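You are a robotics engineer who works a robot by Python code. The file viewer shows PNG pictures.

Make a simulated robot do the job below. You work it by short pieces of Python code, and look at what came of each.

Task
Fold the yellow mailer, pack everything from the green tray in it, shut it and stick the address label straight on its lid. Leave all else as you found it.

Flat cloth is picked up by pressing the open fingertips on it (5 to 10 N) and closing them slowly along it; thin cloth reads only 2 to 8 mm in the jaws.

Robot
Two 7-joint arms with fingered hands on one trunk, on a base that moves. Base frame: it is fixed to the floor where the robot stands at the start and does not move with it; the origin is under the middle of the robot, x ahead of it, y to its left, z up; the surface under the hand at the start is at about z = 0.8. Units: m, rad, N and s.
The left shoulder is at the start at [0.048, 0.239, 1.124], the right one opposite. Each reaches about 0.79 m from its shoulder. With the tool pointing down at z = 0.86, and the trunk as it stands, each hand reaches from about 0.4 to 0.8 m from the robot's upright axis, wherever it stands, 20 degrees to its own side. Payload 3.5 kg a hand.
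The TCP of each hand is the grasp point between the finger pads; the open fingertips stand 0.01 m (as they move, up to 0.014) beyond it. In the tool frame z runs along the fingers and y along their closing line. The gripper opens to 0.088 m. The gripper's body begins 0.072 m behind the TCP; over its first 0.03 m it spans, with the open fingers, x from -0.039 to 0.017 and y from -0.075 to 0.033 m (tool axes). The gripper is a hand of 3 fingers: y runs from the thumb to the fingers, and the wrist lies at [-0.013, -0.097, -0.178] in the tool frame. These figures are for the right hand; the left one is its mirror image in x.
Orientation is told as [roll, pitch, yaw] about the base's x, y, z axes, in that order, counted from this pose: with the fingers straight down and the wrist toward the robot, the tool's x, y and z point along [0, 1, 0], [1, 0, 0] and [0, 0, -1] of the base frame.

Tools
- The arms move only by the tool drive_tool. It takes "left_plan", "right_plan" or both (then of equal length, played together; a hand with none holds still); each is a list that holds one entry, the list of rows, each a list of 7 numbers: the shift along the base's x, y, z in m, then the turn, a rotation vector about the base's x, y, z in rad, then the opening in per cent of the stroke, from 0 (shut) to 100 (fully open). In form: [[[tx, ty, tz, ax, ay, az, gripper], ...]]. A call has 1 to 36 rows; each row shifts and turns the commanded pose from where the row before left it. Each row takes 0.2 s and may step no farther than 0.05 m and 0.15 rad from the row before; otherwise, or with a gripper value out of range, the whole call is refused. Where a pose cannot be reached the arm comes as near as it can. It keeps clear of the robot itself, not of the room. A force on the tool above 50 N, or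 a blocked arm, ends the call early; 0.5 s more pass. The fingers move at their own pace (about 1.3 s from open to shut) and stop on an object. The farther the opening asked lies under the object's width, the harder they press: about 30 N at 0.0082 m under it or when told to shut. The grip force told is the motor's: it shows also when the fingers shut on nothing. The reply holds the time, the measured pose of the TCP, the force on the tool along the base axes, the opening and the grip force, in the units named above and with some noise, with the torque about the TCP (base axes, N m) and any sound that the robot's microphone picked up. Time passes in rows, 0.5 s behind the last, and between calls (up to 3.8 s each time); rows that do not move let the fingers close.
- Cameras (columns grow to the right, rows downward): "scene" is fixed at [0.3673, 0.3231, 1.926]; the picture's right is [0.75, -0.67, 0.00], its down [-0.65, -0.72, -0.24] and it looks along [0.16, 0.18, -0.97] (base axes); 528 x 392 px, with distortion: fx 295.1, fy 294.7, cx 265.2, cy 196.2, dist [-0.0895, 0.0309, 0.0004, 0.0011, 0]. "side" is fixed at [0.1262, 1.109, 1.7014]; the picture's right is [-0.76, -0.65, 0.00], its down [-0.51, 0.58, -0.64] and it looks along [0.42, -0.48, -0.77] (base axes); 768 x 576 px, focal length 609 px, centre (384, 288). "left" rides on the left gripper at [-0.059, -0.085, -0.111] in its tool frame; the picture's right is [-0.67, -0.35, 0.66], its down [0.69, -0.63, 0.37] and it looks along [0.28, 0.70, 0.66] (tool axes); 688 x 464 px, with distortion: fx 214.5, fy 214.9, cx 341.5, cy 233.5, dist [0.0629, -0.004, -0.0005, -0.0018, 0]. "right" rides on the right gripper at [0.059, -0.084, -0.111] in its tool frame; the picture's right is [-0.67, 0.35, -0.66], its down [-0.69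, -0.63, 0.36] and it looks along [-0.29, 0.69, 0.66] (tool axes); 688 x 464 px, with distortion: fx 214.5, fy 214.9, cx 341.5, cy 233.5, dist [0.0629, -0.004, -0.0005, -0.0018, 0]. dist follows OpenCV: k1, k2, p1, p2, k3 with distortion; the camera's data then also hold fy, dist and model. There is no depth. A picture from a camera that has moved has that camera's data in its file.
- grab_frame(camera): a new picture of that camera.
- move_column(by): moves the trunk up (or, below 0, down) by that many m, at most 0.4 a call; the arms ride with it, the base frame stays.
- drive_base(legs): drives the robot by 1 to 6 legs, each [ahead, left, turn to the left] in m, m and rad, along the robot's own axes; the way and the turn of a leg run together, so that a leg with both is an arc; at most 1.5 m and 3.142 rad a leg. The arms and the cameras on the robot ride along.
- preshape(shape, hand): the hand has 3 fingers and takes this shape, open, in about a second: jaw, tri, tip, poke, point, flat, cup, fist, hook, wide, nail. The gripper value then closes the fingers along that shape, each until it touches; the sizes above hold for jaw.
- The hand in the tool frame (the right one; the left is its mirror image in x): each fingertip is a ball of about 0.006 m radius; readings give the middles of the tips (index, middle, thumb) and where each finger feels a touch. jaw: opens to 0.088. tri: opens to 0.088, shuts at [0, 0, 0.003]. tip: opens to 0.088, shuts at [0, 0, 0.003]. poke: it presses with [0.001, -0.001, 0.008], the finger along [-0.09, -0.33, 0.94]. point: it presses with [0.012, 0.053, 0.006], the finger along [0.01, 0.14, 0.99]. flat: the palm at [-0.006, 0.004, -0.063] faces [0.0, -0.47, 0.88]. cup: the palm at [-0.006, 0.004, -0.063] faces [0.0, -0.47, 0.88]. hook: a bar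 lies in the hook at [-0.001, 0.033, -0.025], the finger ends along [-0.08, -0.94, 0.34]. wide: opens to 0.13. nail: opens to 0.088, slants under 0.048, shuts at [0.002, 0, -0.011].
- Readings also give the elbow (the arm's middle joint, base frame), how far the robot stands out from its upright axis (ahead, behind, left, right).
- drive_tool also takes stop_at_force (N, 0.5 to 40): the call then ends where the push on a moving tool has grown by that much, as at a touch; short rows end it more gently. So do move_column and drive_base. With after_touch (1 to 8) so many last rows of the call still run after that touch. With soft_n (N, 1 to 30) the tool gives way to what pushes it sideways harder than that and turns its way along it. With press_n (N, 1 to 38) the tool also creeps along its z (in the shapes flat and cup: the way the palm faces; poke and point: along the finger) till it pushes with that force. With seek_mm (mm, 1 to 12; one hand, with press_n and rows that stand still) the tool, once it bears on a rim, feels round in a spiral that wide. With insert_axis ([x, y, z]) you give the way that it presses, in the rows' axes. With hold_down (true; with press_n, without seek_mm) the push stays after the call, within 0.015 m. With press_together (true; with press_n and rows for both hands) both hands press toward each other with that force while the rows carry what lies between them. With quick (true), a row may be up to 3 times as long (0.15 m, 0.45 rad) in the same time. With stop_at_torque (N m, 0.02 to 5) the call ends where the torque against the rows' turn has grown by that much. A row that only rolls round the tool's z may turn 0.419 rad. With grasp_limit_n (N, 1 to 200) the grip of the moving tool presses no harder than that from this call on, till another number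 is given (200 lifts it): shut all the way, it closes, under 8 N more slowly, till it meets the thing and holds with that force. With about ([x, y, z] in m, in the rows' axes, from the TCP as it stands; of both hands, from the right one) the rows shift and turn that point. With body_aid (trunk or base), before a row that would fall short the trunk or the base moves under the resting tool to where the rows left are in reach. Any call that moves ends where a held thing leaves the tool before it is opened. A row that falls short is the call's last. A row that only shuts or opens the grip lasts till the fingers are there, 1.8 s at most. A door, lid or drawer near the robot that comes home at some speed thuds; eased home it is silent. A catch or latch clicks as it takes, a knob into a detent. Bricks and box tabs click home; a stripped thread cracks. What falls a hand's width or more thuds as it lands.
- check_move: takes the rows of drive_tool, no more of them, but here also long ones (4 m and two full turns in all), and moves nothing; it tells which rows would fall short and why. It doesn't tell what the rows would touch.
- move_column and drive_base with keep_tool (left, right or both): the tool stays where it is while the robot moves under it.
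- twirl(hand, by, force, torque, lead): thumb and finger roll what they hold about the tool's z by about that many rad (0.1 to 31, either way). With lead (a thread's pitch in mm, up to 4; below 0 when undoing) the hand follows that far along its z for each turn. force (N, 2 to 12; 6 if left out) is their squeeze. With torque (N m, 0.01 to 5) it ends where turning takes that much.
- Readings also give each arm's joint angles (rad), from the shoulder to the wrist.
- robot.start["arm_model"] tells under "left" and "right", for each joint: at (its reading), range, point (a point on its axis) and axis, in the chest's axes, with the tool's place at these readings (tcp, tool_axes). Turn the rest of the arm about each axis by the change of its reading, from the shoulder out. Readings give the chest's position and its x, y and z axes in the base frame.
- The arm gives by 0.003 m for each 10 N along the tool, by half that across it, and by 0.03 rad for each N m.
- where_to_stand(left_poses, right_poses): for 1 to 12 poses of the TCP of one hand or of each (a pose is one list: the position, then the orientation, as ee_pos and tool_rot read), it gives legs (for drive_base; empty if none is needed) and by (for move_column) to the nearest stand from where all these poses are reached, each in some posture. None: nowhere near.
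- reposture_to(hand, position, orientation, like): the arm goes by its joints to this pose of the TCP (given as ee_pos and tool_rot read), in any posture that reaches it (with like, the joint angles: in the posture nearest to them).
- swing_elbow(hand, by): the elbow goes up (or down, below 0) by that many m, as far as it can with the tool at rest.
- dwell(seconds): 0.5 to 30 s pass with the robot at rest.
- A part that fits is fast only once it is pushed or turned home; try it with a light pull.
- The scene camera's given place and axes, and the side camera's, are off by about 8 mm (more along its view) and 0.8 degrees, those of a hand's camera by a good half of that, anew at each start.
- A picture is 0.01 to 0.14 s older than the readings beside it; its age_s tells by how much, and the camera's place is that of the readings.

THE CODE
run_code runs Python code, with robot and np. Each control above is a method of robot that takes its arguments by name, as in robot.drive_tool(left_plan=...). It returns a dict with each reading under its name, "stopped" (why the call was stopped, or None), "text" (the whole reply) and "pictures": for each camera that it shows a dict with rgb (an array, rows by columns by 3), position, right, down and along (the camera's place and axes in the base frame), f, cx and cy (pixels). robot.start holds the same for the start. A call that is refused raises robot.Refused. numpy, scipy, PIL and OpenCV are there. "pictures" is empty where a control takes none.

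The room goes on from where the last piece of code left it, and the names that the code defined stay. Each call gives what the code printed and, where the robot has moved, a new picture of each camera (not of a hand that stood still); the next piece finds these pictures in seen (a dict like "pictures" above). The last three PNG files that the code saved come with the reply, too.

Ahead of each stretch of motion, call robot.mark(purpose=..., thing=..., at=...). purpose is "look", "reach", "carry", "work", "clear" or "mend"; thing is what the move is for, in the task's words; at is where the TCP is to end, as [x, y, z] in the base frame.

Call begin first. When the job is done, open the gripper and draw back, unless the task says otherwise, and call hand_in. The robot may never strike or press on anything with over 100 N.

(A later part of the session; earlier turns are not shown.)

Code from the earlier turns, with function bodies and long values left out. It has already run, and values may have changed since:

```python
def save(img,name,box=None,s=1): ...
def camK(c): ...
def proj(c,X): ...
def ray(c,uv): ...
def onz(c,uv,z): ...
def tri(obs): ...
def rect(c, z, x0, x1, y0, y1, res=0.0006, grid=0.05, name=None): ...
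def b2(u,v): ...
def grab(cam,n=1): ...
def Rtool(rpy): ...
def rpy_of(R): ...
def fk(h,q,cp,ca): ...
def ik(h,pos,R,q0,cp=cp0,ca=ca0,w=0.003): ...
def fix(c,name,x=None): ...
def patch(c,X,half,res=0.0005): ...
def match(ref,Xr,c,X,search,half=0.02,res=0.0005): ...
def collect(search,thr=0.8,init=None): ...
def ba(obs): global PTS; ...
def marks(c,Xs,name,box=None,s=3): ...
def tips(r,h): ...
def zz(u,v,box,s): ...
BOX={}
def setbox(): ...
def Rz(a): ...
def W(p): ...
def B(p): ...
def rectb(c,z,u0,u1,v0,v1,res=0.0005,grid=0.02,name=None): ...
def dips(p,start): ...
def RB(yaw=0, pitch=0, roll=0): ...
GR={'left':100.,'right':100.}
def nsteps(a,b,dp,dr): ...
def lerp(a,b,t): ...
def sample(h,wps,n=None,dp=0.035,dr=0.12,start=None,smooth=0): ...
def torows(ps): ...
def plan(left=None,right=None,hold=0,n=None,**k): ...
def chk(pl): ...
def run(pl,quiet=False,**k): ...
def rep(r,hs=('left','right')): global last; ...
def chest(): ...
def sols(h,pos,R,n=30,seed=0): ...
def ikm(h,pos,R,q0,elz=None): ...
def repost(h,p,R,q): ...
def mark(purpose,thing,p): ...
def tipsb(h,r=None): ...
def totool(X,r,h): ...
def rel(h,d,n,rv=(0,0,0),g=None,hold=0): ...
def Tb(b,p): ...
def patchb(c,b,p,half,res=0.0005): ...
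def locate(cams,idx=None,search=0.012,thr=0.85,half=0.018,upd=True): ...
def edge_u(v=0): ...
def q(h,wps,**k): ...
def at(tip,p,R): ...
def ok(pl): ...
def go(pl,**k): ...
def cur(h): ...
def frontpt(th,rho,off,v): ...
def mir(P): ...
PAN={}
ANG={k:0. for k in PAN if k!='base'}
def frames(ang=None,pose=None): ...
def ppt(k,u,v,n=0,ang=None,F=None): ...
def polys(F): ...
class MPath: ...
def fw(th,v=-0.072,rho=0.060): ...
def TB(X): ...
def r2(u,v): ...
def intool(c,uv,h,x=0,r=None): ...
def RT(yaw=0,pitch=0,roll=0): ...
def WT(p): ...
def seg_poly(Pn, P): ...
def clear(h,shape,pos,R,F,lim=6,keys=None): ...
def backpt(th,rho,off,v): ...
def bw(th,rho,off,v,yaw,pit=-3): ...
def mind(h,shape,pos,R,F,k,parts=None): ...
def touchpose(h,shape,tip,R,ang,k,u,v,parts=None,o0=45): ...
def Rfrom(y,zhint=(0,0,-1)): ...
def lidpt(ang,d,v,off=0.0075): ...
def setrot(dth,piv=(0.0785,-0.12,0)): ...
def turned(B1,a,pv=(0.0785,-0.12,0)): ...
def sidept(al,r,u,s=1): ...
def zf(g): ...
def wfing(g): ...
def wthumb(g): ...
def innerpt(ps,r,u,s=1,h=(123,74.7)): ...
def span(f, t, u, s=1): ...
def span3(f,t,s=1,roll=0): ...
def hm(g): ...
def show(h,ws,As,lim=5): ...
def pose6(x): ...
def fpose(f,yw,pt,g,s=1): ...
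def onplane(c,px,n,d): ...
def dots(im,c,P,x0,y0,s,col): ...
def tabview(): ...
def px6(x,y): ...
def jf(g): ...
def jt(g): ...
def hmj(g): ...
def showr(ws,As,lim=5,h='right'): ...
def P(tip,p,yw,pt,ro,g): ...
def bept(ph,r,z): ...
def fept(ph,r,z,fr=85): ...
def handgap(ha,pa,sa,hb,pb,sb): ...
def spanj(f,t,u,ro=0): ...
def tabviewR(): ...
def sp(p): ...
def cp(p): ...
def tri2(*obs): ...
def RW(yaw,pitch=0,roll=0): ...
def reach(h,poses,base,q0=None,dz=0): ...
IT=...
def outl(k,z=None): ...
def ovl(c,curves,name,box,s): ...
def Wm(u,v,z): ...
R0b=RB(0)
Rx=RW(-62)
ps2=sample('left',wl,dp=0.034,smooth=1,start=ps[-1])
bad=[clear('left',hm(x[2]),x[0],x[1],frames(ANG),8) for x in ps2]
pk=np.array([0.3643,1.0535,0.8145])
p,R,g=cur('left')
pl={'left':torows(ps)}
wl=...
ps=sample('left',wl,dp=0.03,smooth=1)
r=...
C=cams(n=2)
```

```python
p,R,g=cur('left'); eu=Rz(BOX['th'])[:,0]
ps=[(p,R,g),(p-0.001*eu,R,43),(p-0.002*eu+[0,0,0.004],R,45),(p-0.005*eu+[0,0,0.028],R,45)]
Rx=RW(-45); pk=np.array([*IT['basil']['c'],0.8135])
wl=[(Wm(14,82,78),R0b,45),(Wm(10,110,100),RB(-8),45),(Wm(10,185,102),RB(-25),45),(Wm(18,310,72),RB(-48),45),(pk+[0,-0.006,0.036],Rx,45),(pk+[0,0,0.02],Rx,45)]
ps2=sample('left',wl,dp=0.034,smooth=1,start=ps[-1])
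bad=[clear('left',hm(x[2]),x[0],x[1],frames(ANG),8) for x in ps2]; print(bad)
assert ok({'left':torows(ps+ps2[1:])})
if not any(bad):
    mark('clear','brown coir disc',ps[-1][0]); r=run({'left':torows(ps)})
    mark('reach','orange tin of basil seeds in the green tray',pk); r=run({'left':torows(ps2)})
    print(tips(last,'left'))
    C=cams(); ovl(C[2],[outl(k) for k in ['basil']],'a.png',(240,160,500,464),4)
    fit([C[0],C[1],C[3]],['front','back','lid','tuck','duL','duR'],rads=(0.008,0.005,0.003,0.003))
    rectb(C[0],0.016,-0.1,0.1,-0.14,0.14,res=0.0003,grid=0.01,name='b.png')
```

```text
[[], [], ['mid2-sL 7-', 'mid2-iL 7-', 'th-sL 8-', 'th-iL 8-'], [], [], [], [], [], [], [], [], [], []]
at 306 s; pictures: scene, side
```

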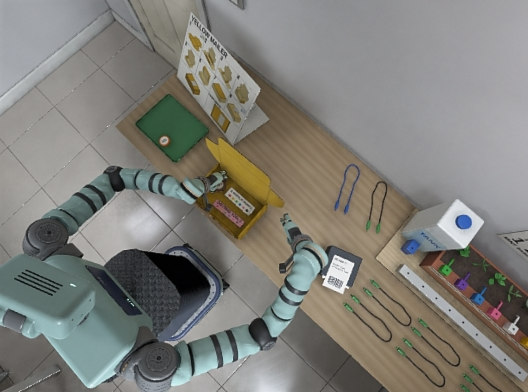

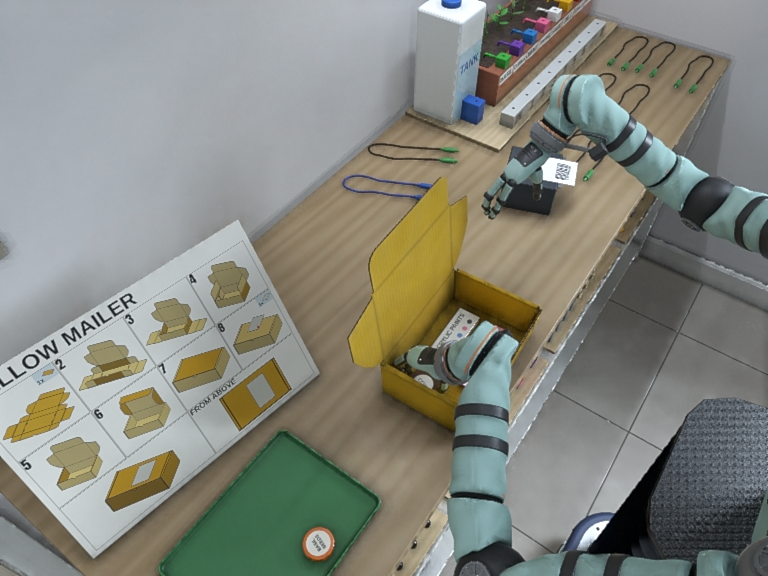

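```python
wl=[(Wm(14,80,88),R0b,45),(Wm(10,108,108),RB(-8),45),(Wm(10,185,106),RB(-25),45),(Wm(18,310,72),RB(-48),45),(pk+[0,-0.006,0.036],Rx,45),(pk+[0,0,0.02],Rx,45)]
ps2=sample('left',wl,dp=0.034,smooth=1,start=ps[-1])
bad=[clear('left',hm(x[2]),x[0],x[1],frames(ANG),10) for x in ps2]; print(bad)
assert ok({'left':torows(ps+ps2[1:])})
if not any(bad):
    mark('clear','brown coir disc',ps[-1][0]); r=run({'left':torows(ps)})
    mark('reach','orange tin of basil seeds in the green tray',pk); r=run({'left':torows(ps2)})
    print(tips(last,'left'))
    C=cams(); ovl(C[2],[outl(k) for k in ['basil']],'a.png',(240,160,500,464),4)
    fit([C[0],C[1],C[3]],['front','back','lid','tuck','duL','duR'],rads=(0.008,0.005,0.003,0.003))
    rectb(C[0],0.016,-0.1,0.1,-0.14,0.14,res=0.0003,grid=0.01,name='b.png')
```

```text
[[], [], [], [], [], [], [], [], [], [], [], [], []]
t 308.7 stopped None ["left joints allow a turn about the tool's z of: [2.618, -0.873]"]
  left uvz [22.8 81.6 42.5] y/p/r [ 0.  -0.2  0.3] F [-0.2 -0.9 -0.9] w 0.0597 g 0.2 
t 312.1 stopped None ["left joints allow a turn about the tool's z of: [3.665, -3.316]"]
  left uvz [ 24.2 382.   33.2] y/p/r [-53.6   0.3  -0.1] F [ 0.5 -0.6  0. ] w 0.0598 g 0.0 
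[[0.3979 0.9403 0.8289]
 [0.408  0.9498 0.8289]
 [0.3508 0.9923 0.8306]]
fit n [545, 522, 414] med 0.71 x=411.5(+0.9,±0.1) y=586.9(+0.4,±0.1) th=8.0(-0.7,±0.0) front=86.4(-0.2,±0.1) back=85.6(-0.3,±0.2) lid=-2.8(+0.0,±0.2) tuck=-1.6(-0.1,±0.4) duL=-1.2(-0.0,±0.3) duR=-2.3(-0.6,±0.4)
at 312 s; pictures: scene, left, side, a.png, b.png
```

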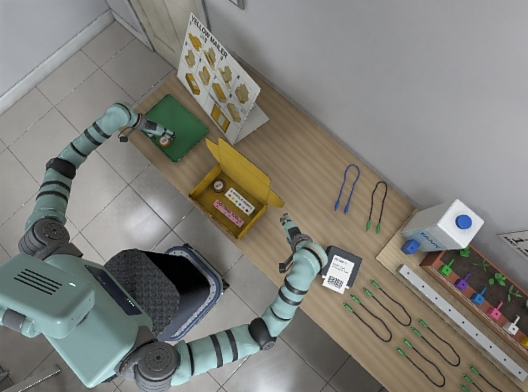

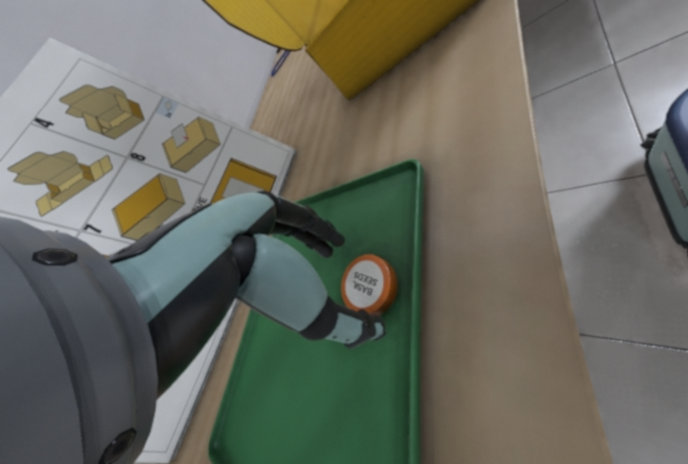

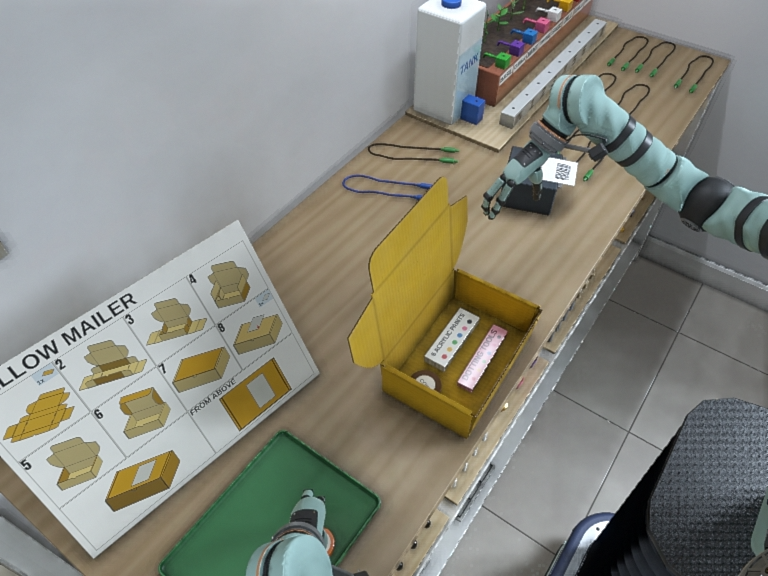

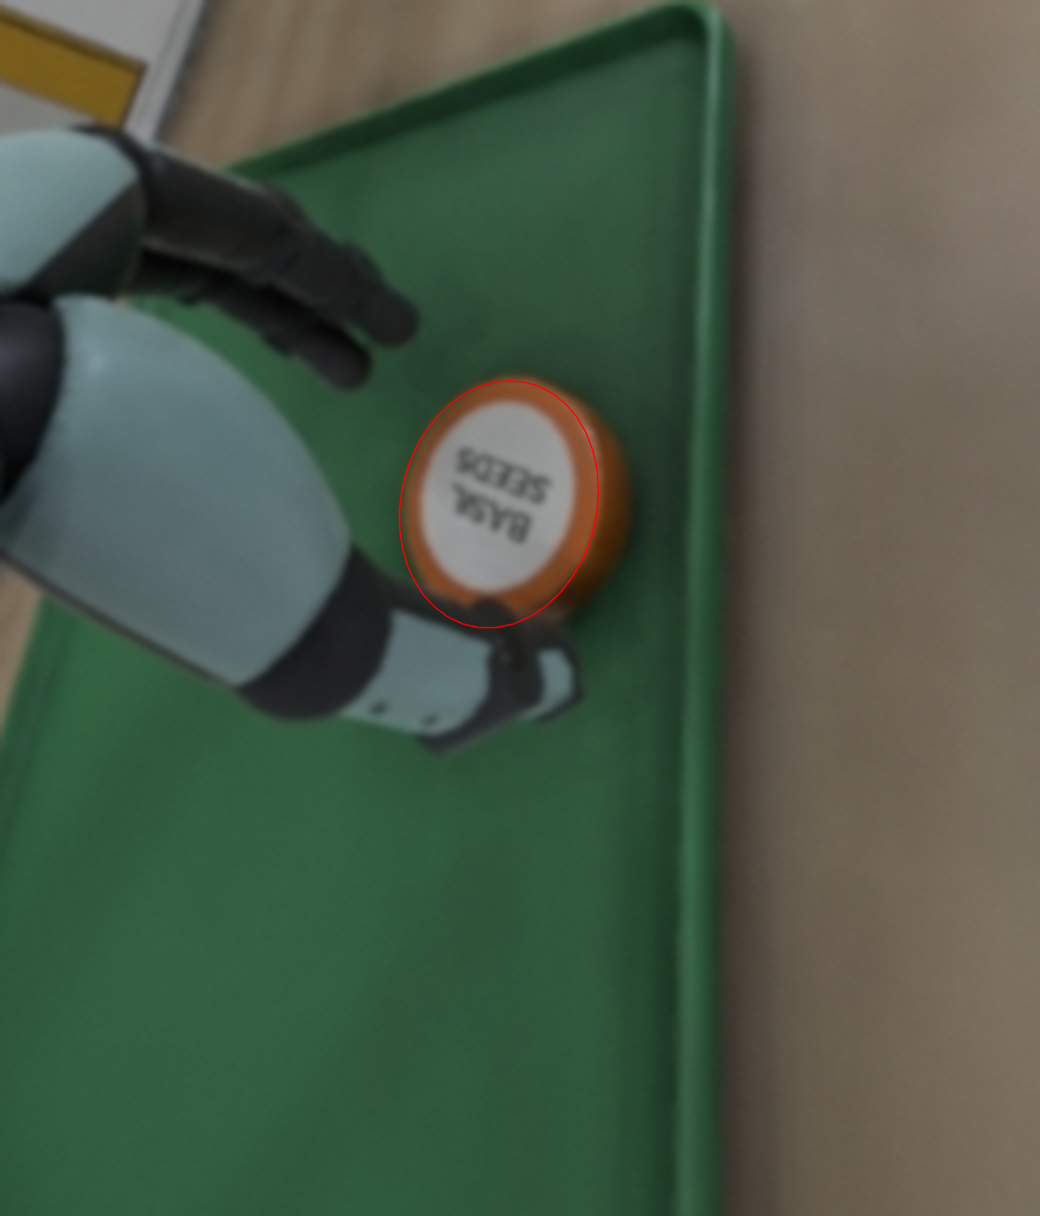

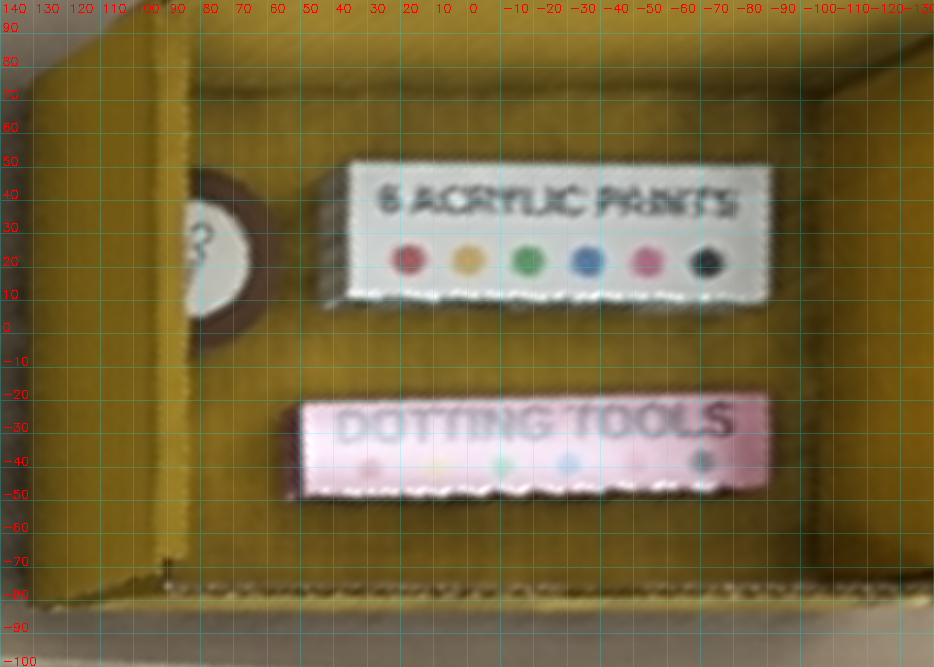

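```python
pk=np.array([0.3763,0.9675,0.8132])
r=go(plan(left=[(pk,Rx,45)],dp=0.006),stop_at_force=5)
print(tips(last,'left'))
r=run({'left':[[0,0,0,0,0,0,18]]},grasp_limit_n=10)
print(tips(last,'left'))
p,R,g=cur('left'); tl=(tips(last,'left')-p)@R*1000; print(tl.round(1))
def dist_rect(q,u0,u1,v0,v1): return np.hypot(max(u0-q[0],0,q[0]-u1),max(v0-q[1],0,q[1]-v1))
best=[]
for yw in range(-60,-9,5):
    Rk=Rz(-BOX['th'])@RB(yw)
    for u in range(-44,-24,2):
        for v in range(70,92,2):
            c=np.array([u,v]); m=[dist_rect(c,-49,-21,-90,49.5)-22.5,np.hypot(*(c-[22,82]))-50,114.7-v-22.5]
            for t in tl[:2]:
                for b,rr in ((0,6.5),(6,6.5)):
                    q_=c+(Rk@(t+[0,b,0]))[:2]; m+=[dist_rect(q_,-49,-21,-90,49.5)-rr,np.hypot(*(q_-[22,82]))-27.5-rr,dist_rect(q_,8,49,-88,37)-rr]
            th_=c+(Rk@np.array([0,-33,0]))[:2]; m+=[114.7-th_[1]-15,th_[0]+80-15]
            best.append((round(min(m),1),yw,u,v))
print(sorted(best)[::-1][:8])
```

```text
t 315.6 stopped None ["left joints allow a turn about the tool's z of: [1.571, -3.491]"]
  left uvz [ 18.  380.9  13.2] y/p/r [-52.9  -0.4   0. ] F [0.1 0.4 3.8] w 0.0598 g 0.1 [('left_touch', [None, [0.008, 0.036, 0.0102], None])]
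[[0.3973 0.9391 0.8093]
 [0.4082 0.9482 0.8097]
 [0.3501 0.9911 0.8101]]
t 316.4 stopped None ["left joints allow a turn about the tool's z of: [1.571, -3.491]"]
  left uvz [ 17.9 381.2  13.7] y/p/r [-53.   -0.2  -0.1] F [-0.3 -0.3  5.9] w 0.0379 g 3.9 [('left_touch', [[-0.0042, 0.0189, 0.0041], [0.0069, 0.02, 0.0081], [-0.0012, -0.0258, 0.0059]])]
[[0.3891 0.947  0.8104]
 [0.3982 0.9573 0.8099]
 [0.3566 0.9865 0.8107]]
[[ -5.   23.3   1.6]
 [  8.7  22.4   2.1]
 [  0.  -27.7   1.1]]
[(np.float64(0.4), -40, -36, 78), (np.float64(0.3), -35, -36, 74), (np.float64(0.1), -45, -32, 76), (np.float64(-0.0), -35, -38, 78), (np.float64(-0.0), -35, -38, 76), (np.float64(-0.2), -40, -38, 78), (np.float64(-0.3), -45, -28, 72), (np.float64(-0.4), -35, -38, 80)]
at 316 s; pictures: scene, left, side
```

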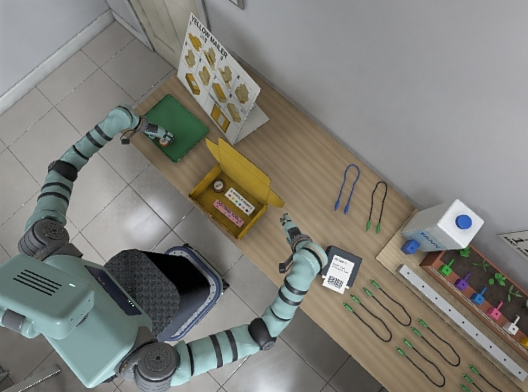

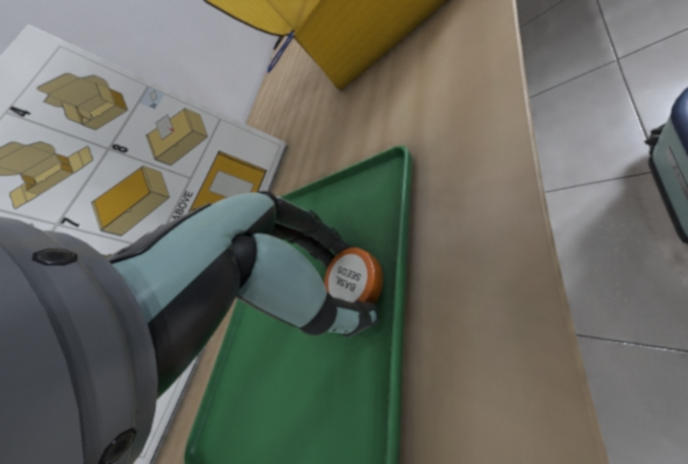

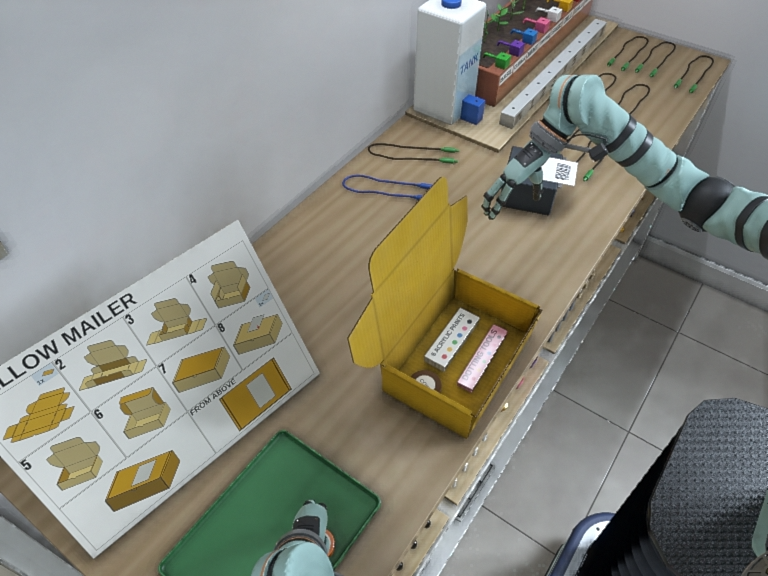

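```python
p,R,g=cur('left'); Rk=RB(-40)
tgt=Wm(-33.5,76,13)
mark('carry','orange tin of basil seeds into the yellow mailer',tgt)
wl=[(p+[0,0,0.03],R,g),(Wm(5,320,80),RB(-48),g),(Wm(-20,190,106),RB(-42),g),(Wm(-28,100,106),Rk,g),(Wm(-31,74,88),Rk,g),(Wm(-32,75,60),Rk,g),(Wm(-33.5,76,28),Rk,g)]
ps=[(p,R,g),(p+[0,0,0.0015],R,g),(p+[0,0,0.003],R,g)]
ps+=sample('left',wl,dp=0.03,smooth=1,start=ps[-1])[1:]
cl=[((B(x[0])*1000).round(),clear('left',hm(33),x[0],x[1],frames(ANG),9)) for x in ps[-7:]]; print(cl)
show('left',[(tgt,Rk,33),(tgt,Rk,37)],[{}]*2,10)
r=go({'left':torows(ps)})
C=cams(n=2); save(C[2]['rgb'],'left.png',box=(160,100,560,420),s=2.5)
```

```text
[(array([-20., 186., 105.]), []), (array([-23., 157., 106.]), []), (array([-26., 127., 106.]), []), (array([-28.,  99., 101.]), []), (array([-31.,  80.,  84.]), []), (array([-32.,  75.,  58.]), []), (array([-34.,  76.,  28.]), ['thenar-feL 7+', 'thenar-sL 4+', 'thenar-iL 4-'])]
[-34.  76.  13.] [-40.   0.   0.] 33 ['idx2-base 1+', 'idx2-table 5', 'mid2-base 1+', 'mid2-table 5', 'thenar-feL 7+', 'thenar-sL 5+', 'thenar-iL 4-', 'th-base 1+', 'th-iL 9-', 'th-table 5']
[-34.  76.  13.] [-40.   0.   0.] 37 ['idx2-base 1+', 'idx2-table 5', 'mid2-base 1+', 'mid2-table 5', 'thenar-feL 7+', 'thenar-sL 5+', 'thenar-iL 4-', 'th-base 1+', 'th-iL 9-', 'th-table 5']
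t 320.6 stopped None ["left joints allow a turn about the tool's z of: [4.712, -1.571]"]
  left uvz [-34.   76.2  29.2] y/p/r [-40.    0.2   0. ] F [ 0.3 -0.   0.2] w 0.0354 g 10.0 [('left_touch', [[-0.0052, 0.0185, 0.0039], [0.0082, 0.0173, 0.0025], [-0.0002, -0.0237, 0.0028]])]
at 321 s; pictures: scene, left, side, left.png
```

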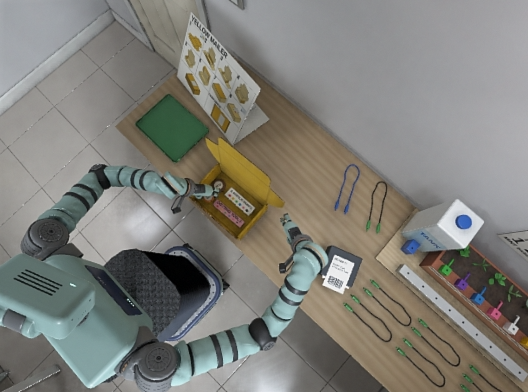

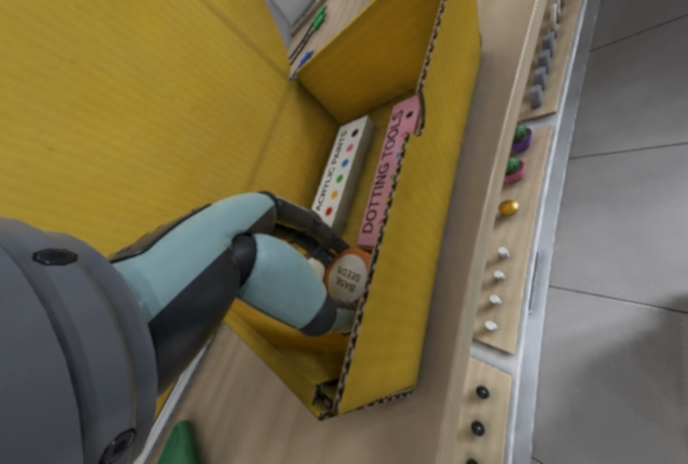

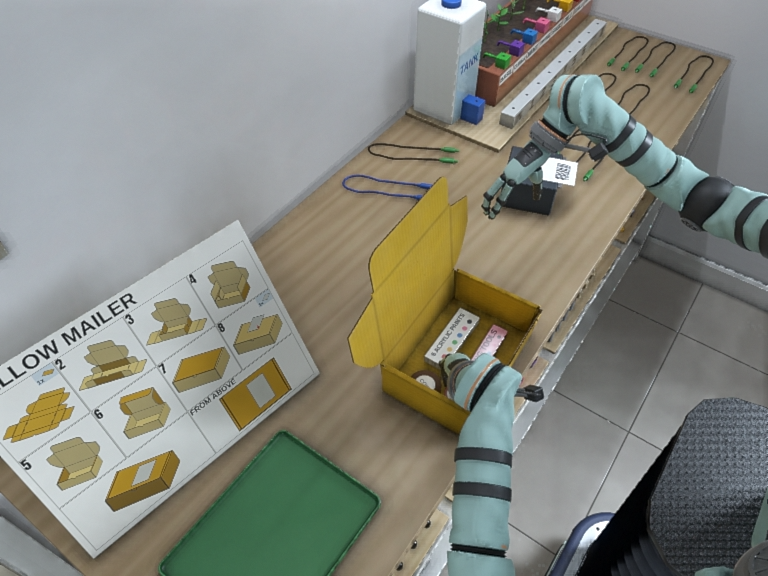

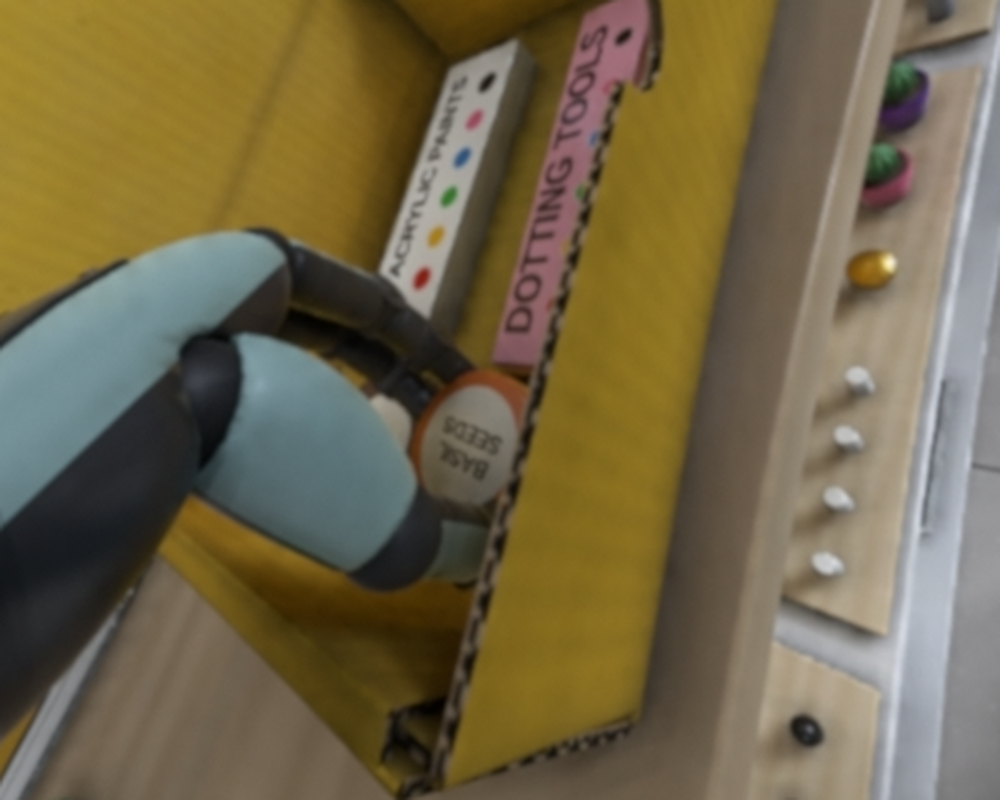

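```python
r=go(plan(left=[(Wm(-33.5,76,11),Rk,GR['left'])],dp=0.004),stop_at_force=5)
print(tipsb('left'))
C=cams(n=2); save(C[2]['rgb'],'left.png',box=(160,100,560,420),s=2.5)
```

```text
t 324.8 stopped stopped in row 5 (left hand): the force on the tool changed by as much as was asked; the commanded pose now lies on the row's line, as far along as the tool got ["left joints allow a turn about the tool's z of: [4.712, -1.745]", "stopped in row 5 (left hand): the force on the tool changed by as much as was asked; the commanded pose now lies on the row's line, as far along as the tool got"]
  left uvz [-32.6  74.7  12.8] y/p/r [-40.1  -0.1   0.1] F [1.  0.9 1.9] w 0.0355 g 10.1 [('left_touch', [[-0.0036, 0.0187, 0.0038], [0.0069, 0.0195, 0.0036], [0.0014, -0.0247, 0.003]])]
[[-18.9  56.8   9.4]
 [-10.4  66.6  10.2]
 [-52.7  93.2  11.2]]
at 325 s; pictures: scene, left, side, left.png
```

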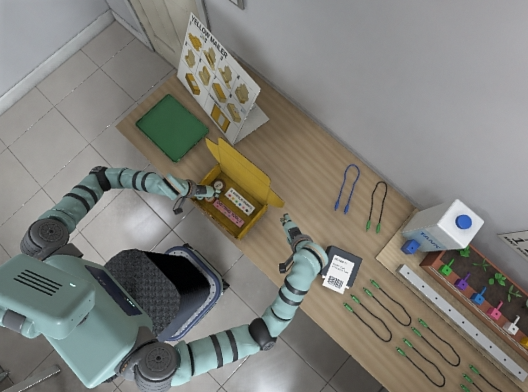

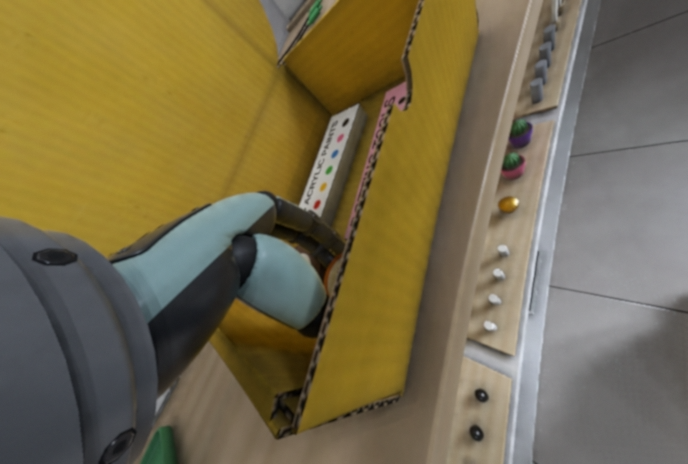

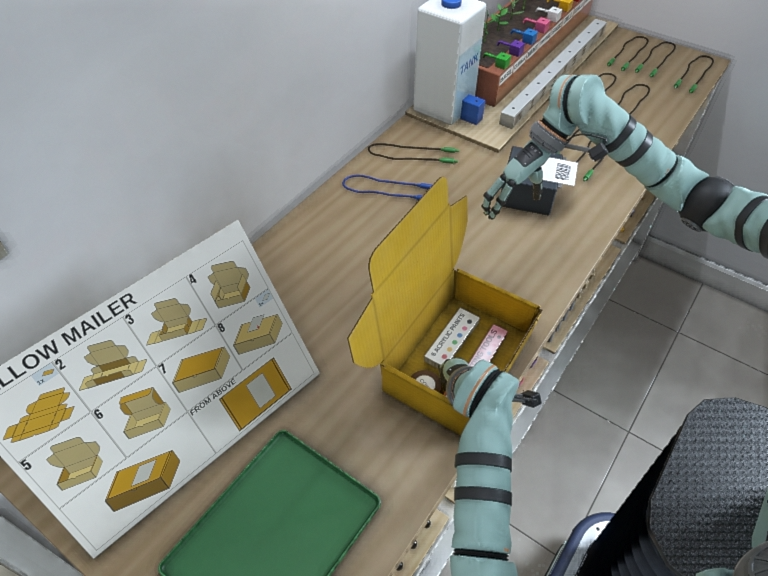

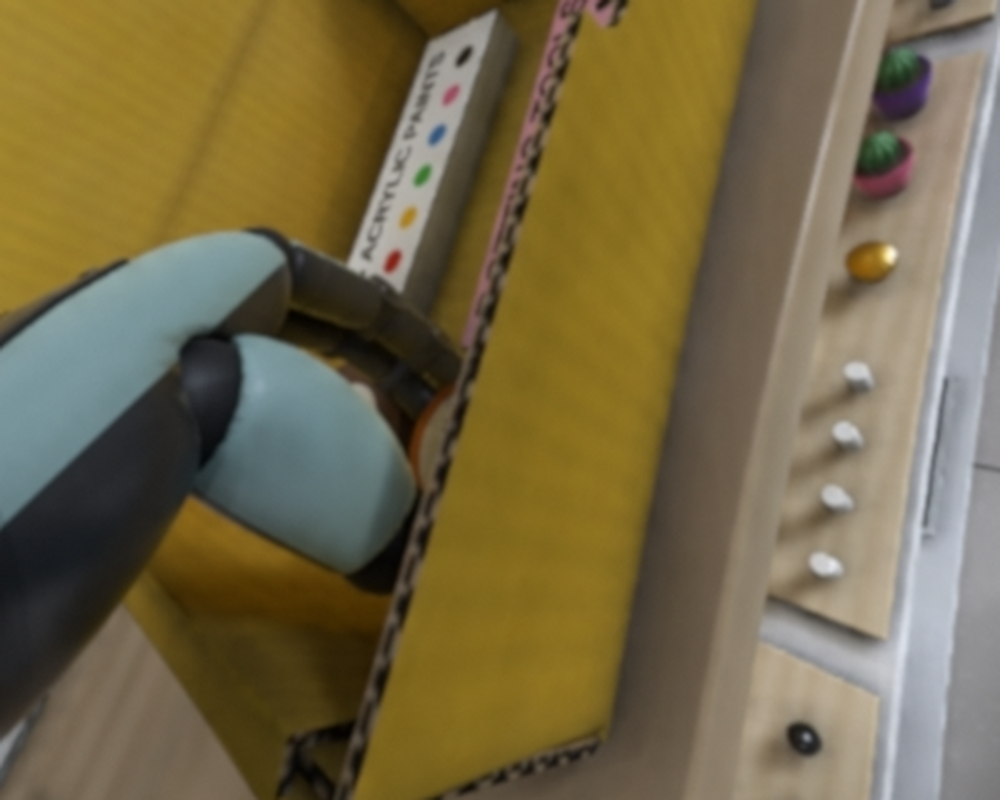

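```python
for k in ['back','lid','tuck','duR','duL','front','iL']:
    print(k,[np.round(x,4).tolist() if isinstance(x,(np.ndarray,list,tuple)) else x for x in PAN[k]])
F=frames(ANG)
for k in ['lid','tuck','duR','duL']: print(k,F[k][0].round(2).tolist(),(F[k][1]*1000).round(1))
print(last['chest'] if 'chest' in last else [k for k in last])
```

```text
back ['base', [78.5, 0.0], [0, -1, 0], [[78.5, 120.0], [151.0, 120.0], [151.0, -120.0], [78.5, -120.0]]]
lid ['back', [151, 0], [0, -1, 0], [[151, 112], [306, 112], [306, -112], [151, -112]]]
tuck ['lid', [306, 0], [0, -1, 0], [[306.0, 107.5], [352.0, 107.5], [366.0, 101.0], [374.0, 85.0], [374.0, -85.0], [366.0, -101.0], [352.0, -107.5], [306.0, -107.5]]]
duR ['lid', [0, -112], [-1, 0, 0], [[155, -112], [157, -125], [165, -138], [176, -149], [200, -166], [221, -176], [278, -176], [299, -112]]]
duL ['lid', [0, 112], [1, 0, 0], [[155, 112], [157, 125], [165, 138], [176, 149], [200, 166], [221, 176], [278, 176], [299, 112]]]
front ['base', [-80, 0], [0, 1, 0], [[-80.0, 120.0], [-152.5, 120.0], [-152.5, 10.0], [-146.0, 8.0], [-142.5, 0.0], [-146.0, -8.0], [-152.5, -10.0], [-152.5, -120.0], [-80.0, -120.0]]]
iL ['sL', [0, 203], [1, 0, 0], [[-77.0, 203.0], [-73.5, 274.5], [73.0, 274.5], [76.0, 203.0]]]
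lid [[0.13, 0.0, -0.99], [0.0, 1.0, 0.0], [0.99, 0.0, 0.13]] [ 65.2   0.  -75.8]
tuck [[0.15, 0.0, -0.99], [0.0, 1.0, 0.0], [0.99, 0.0, 0.15]] [ 56.9   0.  -74.7]
duR [[0.13, -0.04, -0.99], [0.0, 1.0, -0.04], [0.99, 0.01, 0.13]] [ 60.7  -0.1 -75.3]
duL [[0.13, 0.02, -0.99], [0.0, 1.0, 0.02], [0.99, -0.0, 0.13]] [ 63.    0.  -75.5]
(h, pos, R, q0, elz=None)
['stopped', 'text', 'time_s', 'left_ee_pos', 'left_tool_rot', 'left_contact_force', 'left_wrist_torque', 'left_gripper_width', 'left_finger_force', 'left_shape', 'left_fingertips', 'left_touch', 'left_joint angles', 'left_elbow', 'right_ee_pos', 'right_tool_rot', 'right_contact_force', 'right_wrist_torque', 'right_gripper_width', 'right_finger_force', 'right_shape', 'right_fingertips', 'right_joint angles', 'right_elbow', "left joints allow a turn about the tool's z of", 'trunk travel left (down, up)', 'robot x, y, heading', 'stands out', 'chest position', 'chest axes', 'stopped in row 5 (left hand)', 'pictures']
at 325 s; pictures: none, as the robot has not moved
```

```python
for a in (88,93,98):
    F=frames(dict(ANG,lid=90+90-ANG['back']-90+0,duL=a))
    F=frames(dict(ANG,lid=180-ANG['back'],duL=a))
    print(a,[(ppt('duL',151+s,112+d,1.25,F=F)*1000).round(1).tolist() for s,d in ((49,54),(70,64))])
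# left: coir shift
Rc=RB(-25)
show('left',[(Wm(-31,74,32),RB(-40),36),(Wm(22,82,34),Rc,47),(Wm(22,82,14),Rc,47),(Wm(23,72,14),RB(-35),40),(Wm(23,72,12),RB(-35),45)],[{}]*5,12)
# right flap path
def flap_pose(side,a,s,d,g,yw,pt,ro,lid=None,off=8.0):
    k='duR' if side<0 else 'duL'; A={k:a}
    if lid is not None: A['lid']=lid
    x=ppt(k,151+s,side*(112+d),-off/1000*1000,ang=dict(ANG,**A))*1000
    tip=jt if side<0 else wthumb
    return P(tip,x,yw,pt,ro,g),A
for yw,pt,ro in [(0,-20,-60),(10,-25,-60),(0,-25,-70),(0,-10,-50)]:
    print(yw,pt,ro)
    L=[flap_pose(-1,a,58,46,85,yw,pt,ro,lid=l) for a,l in ((0,-2),(30,4),(60,2),(90,-2),(120,-6),(150,-9))]
    showr([x[0] for x in L],[x[1] for x in L],4)
    q_=np.array(last['right_joint angles']); o=[]
    for x,_ in L:
        q_,e,m,el=ikm('right',x[0],x[1],q_); o.append('%.0f/%.2f'%(e*1000,m))
    print(o,q_.round(2))
```

```text
88 [[35.1, 112.6, 20.0], [14.1, 113.0, 10.0]]
93 [[35.1, 107.9, 20.1], [14.1, 107.4, 10.1]]
98 [[35.1, 103.2, 20.7], [14.1, 101.9, 10.8]]
[-31.  74.  32.] [-40.   0.   0.] 36 ['thenar-feL 10+', 'thenar-sL 6+', 'thenar-iL 6-', 'th-sL 11+', 'th-iL 11-']
[22. 82. 34.] [-25.   0.   0.] 47 ['thenar-sL 5-', 'thenar-iL 5-', 'th-sL 10+', 'th-iL 10-']
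[22. 82. 14.] [-25.   0.   0.] 47 ['idx2-base 2+', 'idx2-table 6', 'mid1-back 11+', 'mid2-base 2+', 'mid2-back 12+', 'mid2-table 6', 'thenar-feL 8+', 'thenar-oL 12+', 'thenar-sL 6+', 'thenar-iL 5-', 'th-base 2+', 'th-iL 10-', 'th-table 6']
[23. 72. 14.] [-35.   0.   0.] 40 ['idx2-base 2+', 'idx2-table 6', 'mid2-base 2+', 'mid2-table 6', 'thenar-sL 11+', 'thenar-iL 10-', 'th-base 2+', 'th-table 6']
[23. 72. 12.] [-35.   0.   0.] 45 ['idx2-base -0+', 'idx2-table 4', 'mid2-base -0+', 'mid2-table 4', 'thenar-sL 11+', 'thenar-iL 9-', 'th-base -0+', 'th-table 4']
0 -20 -60
[ 139. -143.  139.] [ -0. -20. -60.] 85 ['thenar-lid -8+', 'thenar-duR -10+', 'th-lid -2+', 'th-duR -8-', 'palm-lid -12+', 'palm2-lid -13+']
[ 108. -141.  141.] [ -0. -20. -60.] 85 ['th-duR -8+', 'palm-lid -12+', 'palm2-lid -13-']
[  91. -127.  142.] [ -0. -20. -60.] 85 ['idx1-lid -7-', 'mid1-lid -4-', 'th-duR -7-', 'palm-lid -9+', 'palm2-lid -13+']
[  85. -105.  145.] [ -0. -20. -60.] 85 ['idx1-lid -8+', 'mid1-lid -8+', 'th-duR -7-', 'palm-lid 4+', 'palm2-lid 2+']
[ 91. -81. 148.] [ -0. -20. -60.] 85 ['idx1-lid -8+', 'mid1-lid -8+', 'th-duR -8+', 'palm2-lid 4+']
[108. -61. 146.] [ -0. -20. -60.] 85 ['idx1-lid -9+', 'mid1-lid -8+', 'th-duR -3-', 'palm-lid -7+', 'palm2-lid -7+']
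['0/0.72', '0/0.66', '0/0.61', '0/0.59', '0/0.56', '0/0.57'] [ 1.26  0.17 -0.9   1.25  0.32 -2.01  0.96]
10 -25 -60
[ 133. -134.  141.] [ 10. -25. -60.] 85 ['thenar-lid 3+', 'thenar-duR 1+', 'th-duR -8-', 'palm-lid -12-', 'palm2-lid -13+']
[ 103. -132.  142.] [ 10. -25. -60.] 85 ['idx1-lid -8+', 'mid1-lid -5-', 'th-duR -8+', 'palm-lid -6+', 'palm2-lid -11+']
[  85. -118.  144.] [ 10. -25. -60.] 85 ['idx1-lid -8+', 'idx2-lid 4-', 'mid1-lid -8+', 'th-duR -8-']
[ 80. -96. 147.] [ 10. -25. -60.] 85 ['idx1-lid -8+', 'idx2-lid -7+', 'mid1-lid -7-', 'mid2-lid -6-', 'th-duR -8+']
[ 86. -72. 149.] [ 10. -25. -60.] 85 ['idx1-lid -8+', 'idx2-lid -7+', 'mid1-lid -9+', 'mid2-lid -8+', 'th-duR -8-']
[103. -52. 148.] [ 10. -25. -60.] 85 ['idx1-lid -8-', 'idx2-lid 3-', 'mid1-lid -8-', 'mid2-lid 3-', 'th-duR -1-']
['0/0.81', '0/0.79', '0/0.75', '0/0.72', '0/0.69', '0/0.69'] [ 1.16  0.29 -0.9   1.5   0.21 -1.78  0.76]
0 -25 -70
[ 137. -139.  138.] [  0. -25. -70.] 85 ['thenar-lid -6+', 'thenar-duR -7+', 'th-lid -1+', 'th-duR -8+', 'palm-lid -14-', 'palm2-lid -13-']
[ 107. -136.  139.] [  0. -25. -70.] 85 ['th-duR -9+', 'palm-lid -13+', 'palm2-lid -13-']
[  89. -123.  141.] [  0. -25. -70.] 85 ['idx1-lid -8+', 'mid1-lid -8+', 'th-duR -8-', 'palm-lid -2+', 'palm2-lid -4+']
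[  83. -101.  144.] [  0. -25. -70.] 85 ['idx1-lid -8-', 'mid1-lid -8+', 'th-duR -8-']
[ 90. -77. 146.] [  0. -25. -70.] 85 ['idx1-lid -8-', 'mid1-lid -8-', 'th-duR -8+']
[107. -57. 144.] [  0. -25. -70.] 85 ['idx1-lid -9+', 'mid1-lid -8-', 'th-duR -3-', 'palm-lid -2+', 'palm2-lid -1+']
['0/0.74', '0/0.68', '0/0.63', '0/0.61', '0/0.56', '0/0.56'] [ 1.2   0.16 -0.93  1.27  0.13 -1.93  0.79]
0 -10 -50
[ 141. -150.  137.] [  0. -10. -50.] 85 ['thenar-lid -14+', 'thenar-duR -12-', 'th-lid 2-', 'th-duR -5-', 'palm-lid -13-', 'palm2-lid -12-', 'palm2-tuck -1+', 'flange-lid -4+', 'flange-tuck -3+']
[ 111. -148.  139.] [  0. -10. -50.] 85 ['thenar-lid 4+', 'thenar-duR -3+', 'th-duR -8-', 'palm-lid -12-', 'palm2-lid -14-', 'palm2-tuck 3+']
[  93. -134.  140.] [  0. -10. -50.] 85 ['th-duR -9-', 'palm-lid -12-', 'palm2-lid -13-']
[  87. -112.  143.] [  0. -10. -50.] 85 ['idx1-lid -6-', 'mid1-lid -3-', 'th-duR -8+', 'palm-lid -11+', 'palm2-lid -14+']
[ 94. -88. 145.] [  0. -10. -50.] 85 ['idx1-lid -7-', 'mid1-lid -6-', 'th-duR -8+', 'palm-lid -9+', 'palm2-lid -11+']
[111. -69. 144.] [  0. -10. -50.] 85 ['idx1-lid 4-', 'thenar-duR 4+', 'th-duR -6-', 'palm-lid -13-', 'palm2-lid -12-']
['0/0.82', '0/0.79', '0/0.72', '0/0.80', '0/0.81', '0/0.72'] [ 1.66  0.32 -1.43  1.15  1.14 -2.02  1.45]
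at 325 s; pictures: none, as the robot has not moved
```

```python
for yw,pt,ro in [(0,-20,60),(10,-25,60),(0,-25,70),(0,-10,50),(15,-30,50),(0,-10,60)]:
    print(yw,pt,ro)
    L=[flap_pose(-1,a,58,46,85,yw,pt,ro,lid=l) for a,l in ((0,-2),(30,4),(60,2),(90,-2),(120,-6),(150,-9))]
    showr([x[0] for x in L],[x[1] for x in L],4)
    q_=np.array(last['right_joint angles']); o=[]
    for x,_ in L:
        q_,e,m,el=ikm('right',x[0],x[1],q_); o.append('%.0f/%.2f'%(e*1000,m))
    print(o,q_.round(2))
print([np.round(j['range'],2).tolist() for j in robot.start['arm_model']['right']['joints']] if 'joints' in robot.start['arm_model']['right'] else robot.start['arm_model']['right'].keys())
```

```text
0 -20 60
[ 139. -173.  139.] [ -0. -20.  60.] 85 ['th-duR -6-']
[ 108. -171.  141.] [ -0. -20.  60.] 85 ['th-duR -1-']
[  91. -157.  142.] [ -0. -20.  60.] 85 ['th-duR -0-']
[  85. -135.  145.] [ -0. -20.  60.] 85 ['th-duR -0-']
[  91. -111.  148.] [ -0. -20.  60.] 85 ['th-duR -0-']
[108. -91. 146.] [ -0. -20.  60.] 85 ['th-duR -0-']
['0/1.01', '0/0.93', '0/0.84', '0/0.79', '0/0.81', '0/0.89'] [ 0.76  0.5  -0.32  1.62  0.88 -0.79  1.34]
10 -25 60
[ 139. -169.  141.] [ 10. -25.  60.] 85 ['th-duR -4-']
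[ 109. -167.  142.] [ 10. -25.  60.] 85 ['th-duR -1-']
[  92. -153.  144.] [ 10. -25.  60.] 85 ['th-duR -0-']
[  86. -131.  147.] [ 10. -25.  60.] 85 ['th-duR -0-']
[  92. -107.  149.] [ 10. -25.  60.] 85 ['th-duR -0-']
[109. -87. 148.] [ 10. -25.  60.] 85 ['th-duR -0-']
['0/0.91', '0/1.00', '0/0.91', '0/0.86', '0/0.87', '0/0.95'] [ 0.81  0.6  -0.43  1.56  1.06 -0.62  1.17]
0 -25 70
[ 137. -177.  138.] [ -0. -25.  70.] 85 ['th-duR -6-']
[ 107. -175.  139.] [ -0. -25.  70.] 85 ['th-duR -1-']
[  89. -161.  141.] [ -0. -25.  70.] 85 ['th-duR -0-']
[  83. -139.  144.] [ -0. -25.  70.] 85 ['th-duR -0-']
[  90. -115.  146.] [ -0. -25.  70.] 85 ['th-duR -0-']
[107. -96. 144.] [ -0. -25.  70.] 85 ['th-duR -0-']
['0/1.03', '0/0.92', '0/0.83', '0/0.78', '0/0.80', '0/0.83'] [ 0.67  0.43 -0.28  1.64  0.75 -0.64  1.42]
0 -10 50
[ 141. -166.  137.] [ -0. -10.  50.] 85 ['th-duR -3-']
[ 111. -163.  139.] [ -0. -10.  50.] 85 ['th-duR -1-']
[  93. -150.  140.] [ -0. -10.  50.] 85 ['th-duR -0-']
[  87. -128.  143.] [ -0. -10.  50.] 85 ['th-duR -0-']
[  94. -104.  145.] [ -0. -10.  50.] 85 ['th-duR -0-']
[111. -84. 144.] [ -0. -10.  50.] 85 ['th-duR -0-']
['0/0.95', '0/1.03', '0/0.93', '0/0.88', '0/0.90', '0/0.98'] [ 0.92  0.62 -0.46  1.53  1.16 -0.93  1.24]
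15 -30 50
[ 138. -166.  146.] [ 15. -30.  50.] 85 ['th-duR -6-']
[ 108. -164.  147.] [ 15. -30.  50.] 85 ['th-duR -1-']
[  91. -150.  149.] [ 15. -30.  50.] 85 ['th-duR -0-']
[  85. -128.  152.] [ 15. -30.  50.] 85 ['th-duR -0-']
[  91. -104.  154.] [ 15. -30.  50.] 85 ['th-duR -0-']
[108. -84. 153.] [ 15. -30.  50.] 85 ['idx1-lid 4-', 'idx1-duR 4+', 'th-duR -0-']
['0/0.98', '0/0.96', '0/0.86', '0/0.81', '0/0.83', '0/0.91'] [ 0.83  0.62 -0.45  1.6   0.96 -0.67  1.15]
0 -10 60
[ 141. -167.  136.] [ -0. -10.  60.] 85 ['th-duR -2-']
[ 111. -164.  137.] [ -0. -10.  60.] 85 ['th-duR -1-']
[  93. -151.  138.] [ -0. -10.  60.] 85 ['th-duR -0-']
[  87. -129.  142.] [ -0. -10.  60.] 85 ['th-duR -0-']
[  94. -105.  144.] [ -0. -10.  60.] 85 ['th-duR -0-']
[111. -85. 142.] [ -0. -10.  60.] 85 ['th-duR -0-']
['0/0.89', '0/0.95', '0/0.97', '0/0.92', '0/0.93', '0/1.02'] [ 0.88  0.62 -0.46  1.5   1.26 -0.75  1.16]
dict_keys(['at', 'range', 'point', 'axis', 'slides', 'tcp', 'tool_axes'])
at 325 s; pictures: none, as the robot has not moved
```

```python
p,R,g=cur('left'); ey=R[:,1]; Rc=RB(-28)
ps=[(p,R,g),(p-0.001*ey,R,34),(p-0.002*ey+[0,0,0.003],R,37),(p-0.001*ey+[0,0,0.02],R,37)]
wl=[(Wm(-20,74,38),RB(-37),40),(Wm(16,80,38),Rc,46),(Wm(21.5,80.5,30),Rc,46)]
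S0,A0_=flap_pose(-1,-2,58,46,85,0,0,60,off=20)
x0=ppt('duR',151+58,-112-46,-20,ang=dict(ANG,duR=-2))*1000; print(x0.round())
wr=[P(jt,(75,-250,145),30,0,30,90),P(jt,(x0[0]+4,-205,x0[2]+4),5,0,55,85),S0]
pr_=sample('right',wr,dp=0.03,dr=0.12,smooth=1); n=len(pr_)-1
for x in pr_: showr([x],[{}],14)
pl_=sample('left',wl,n=n,smooth=1,start=ps[-1])
print([clear('left',hm(x[2]),x[0],x[1],frames(ANG),5) for x in pl_])
print(n,ok({'left':torows(ps)}),ok({'right':torows(pr_)}))
```

```text
[ 113. -157.  129.]
[  40. -246.  152.] [60. -0.  0.] 100 []
[  52. -243.  152.] [55. -1.  5.] 98 []
[  64. -240.  151.] [51. -2. 10.] 97 []
[  76. -237.  150.] [46. -2. 15.] 95 []
[  88. -235.  149.] [41. -2. 19.] 94 []
[ 100. -232.  148.] [36. -1. 24.] 92 []
[ 112. -229.  147.] [32. -1. 29.] 91 []
[ 121. -225.  145.] [27. -1. 34.] 89 []
[ 130. -220.  143.] [23. -2. 38.] 88 []
[ 139. -215.  140.] [18. -2. 43.] 87 []
[ 147. -210.  138.] [13. -2. 48.] 86 []
[ 155. -202.  135.] [ 8. -1. 53.] 86 []
[ 157. -185.  133.] [ 4. -0. 57.] 85 []
[ 156. -159.  130.] [-0.  0. 60.] 85 ['th-duR 11-']
[['thenar-sL 5-', 'thenar-iL 5-'], [], [], [], [], [], [], [], [], [], [], [], [], ['thenar-sL 5+', 'thenar-iL 5-']]
13 True True
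at 327 s; pictures: scene, side
```

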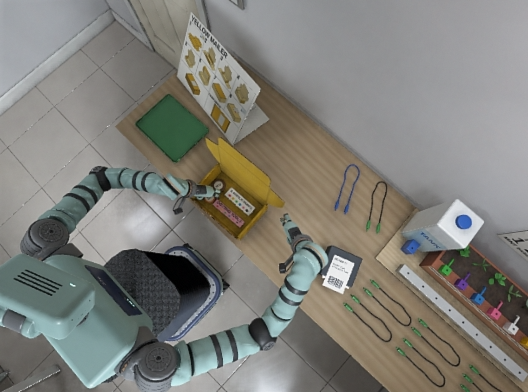

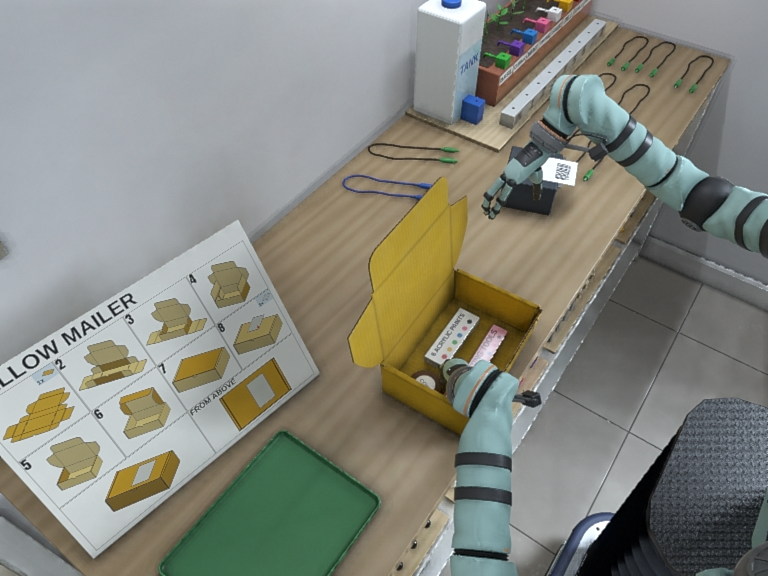

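```python
mark('clear','orange tin of basil seeds',ps[-1][0]); r=run({'left':torows(ps)})
mark('reach','coir disc, to shift it clear of the side flap; right thumb behind the right flap',Wm(21.5,80.5,14))
r=run({'left':torows(pl_),'right':torows(pr_)})
print(tipsb('left'),tipsb('right'))
C=cams(n=2); save(C[2]['rgb'],'left.png',box=(160,100,560,420),s=2.5)
rectb(C[1],0.016,-0.1,0.1,-0.14,0.14,res=0.0003,grid=0.01,name='b.png');
```

```text
t 329.4 stopped None ["left joints allow a turn about the tool's z of: [4.712, -1.571]"]
  left uvz [-34.5  75.9  32.4] y/p/r [-40.1   0.1   0.1] F [-0.2  0.9  0.8] w 0.0488 g 0.0 
t 332.5 stopped None ["left joints allow a turn about the tool's z of: [2.094, -1.745]", "right joints allow a turn about the tool's z of: [1.222, -0.524]"]
  left uvz [21.8 82.  28.6] y/p/r [-27.8   0.1  -0.1] F [-0.4 -0.  -0.7] w 0.059 g 0.1 
  right uvz [ 157.  -158.2  131.2] y/p/r [-0.3  0.2 59.7] F [-0.   0.7 -0.5] w 0.0748 g 0.1 
[[50.  62.  25.8]
 [57.  72.9 25.6]
 [-9.8 98.3 25.2]] [[ 200.1 -153.2  133.5]
 [ 200.6 -160.5  122. ]
 [ 113.  -155.1  130. ]]
at 332 s; pictures: scene, right, left, side, left.png, b.png
```

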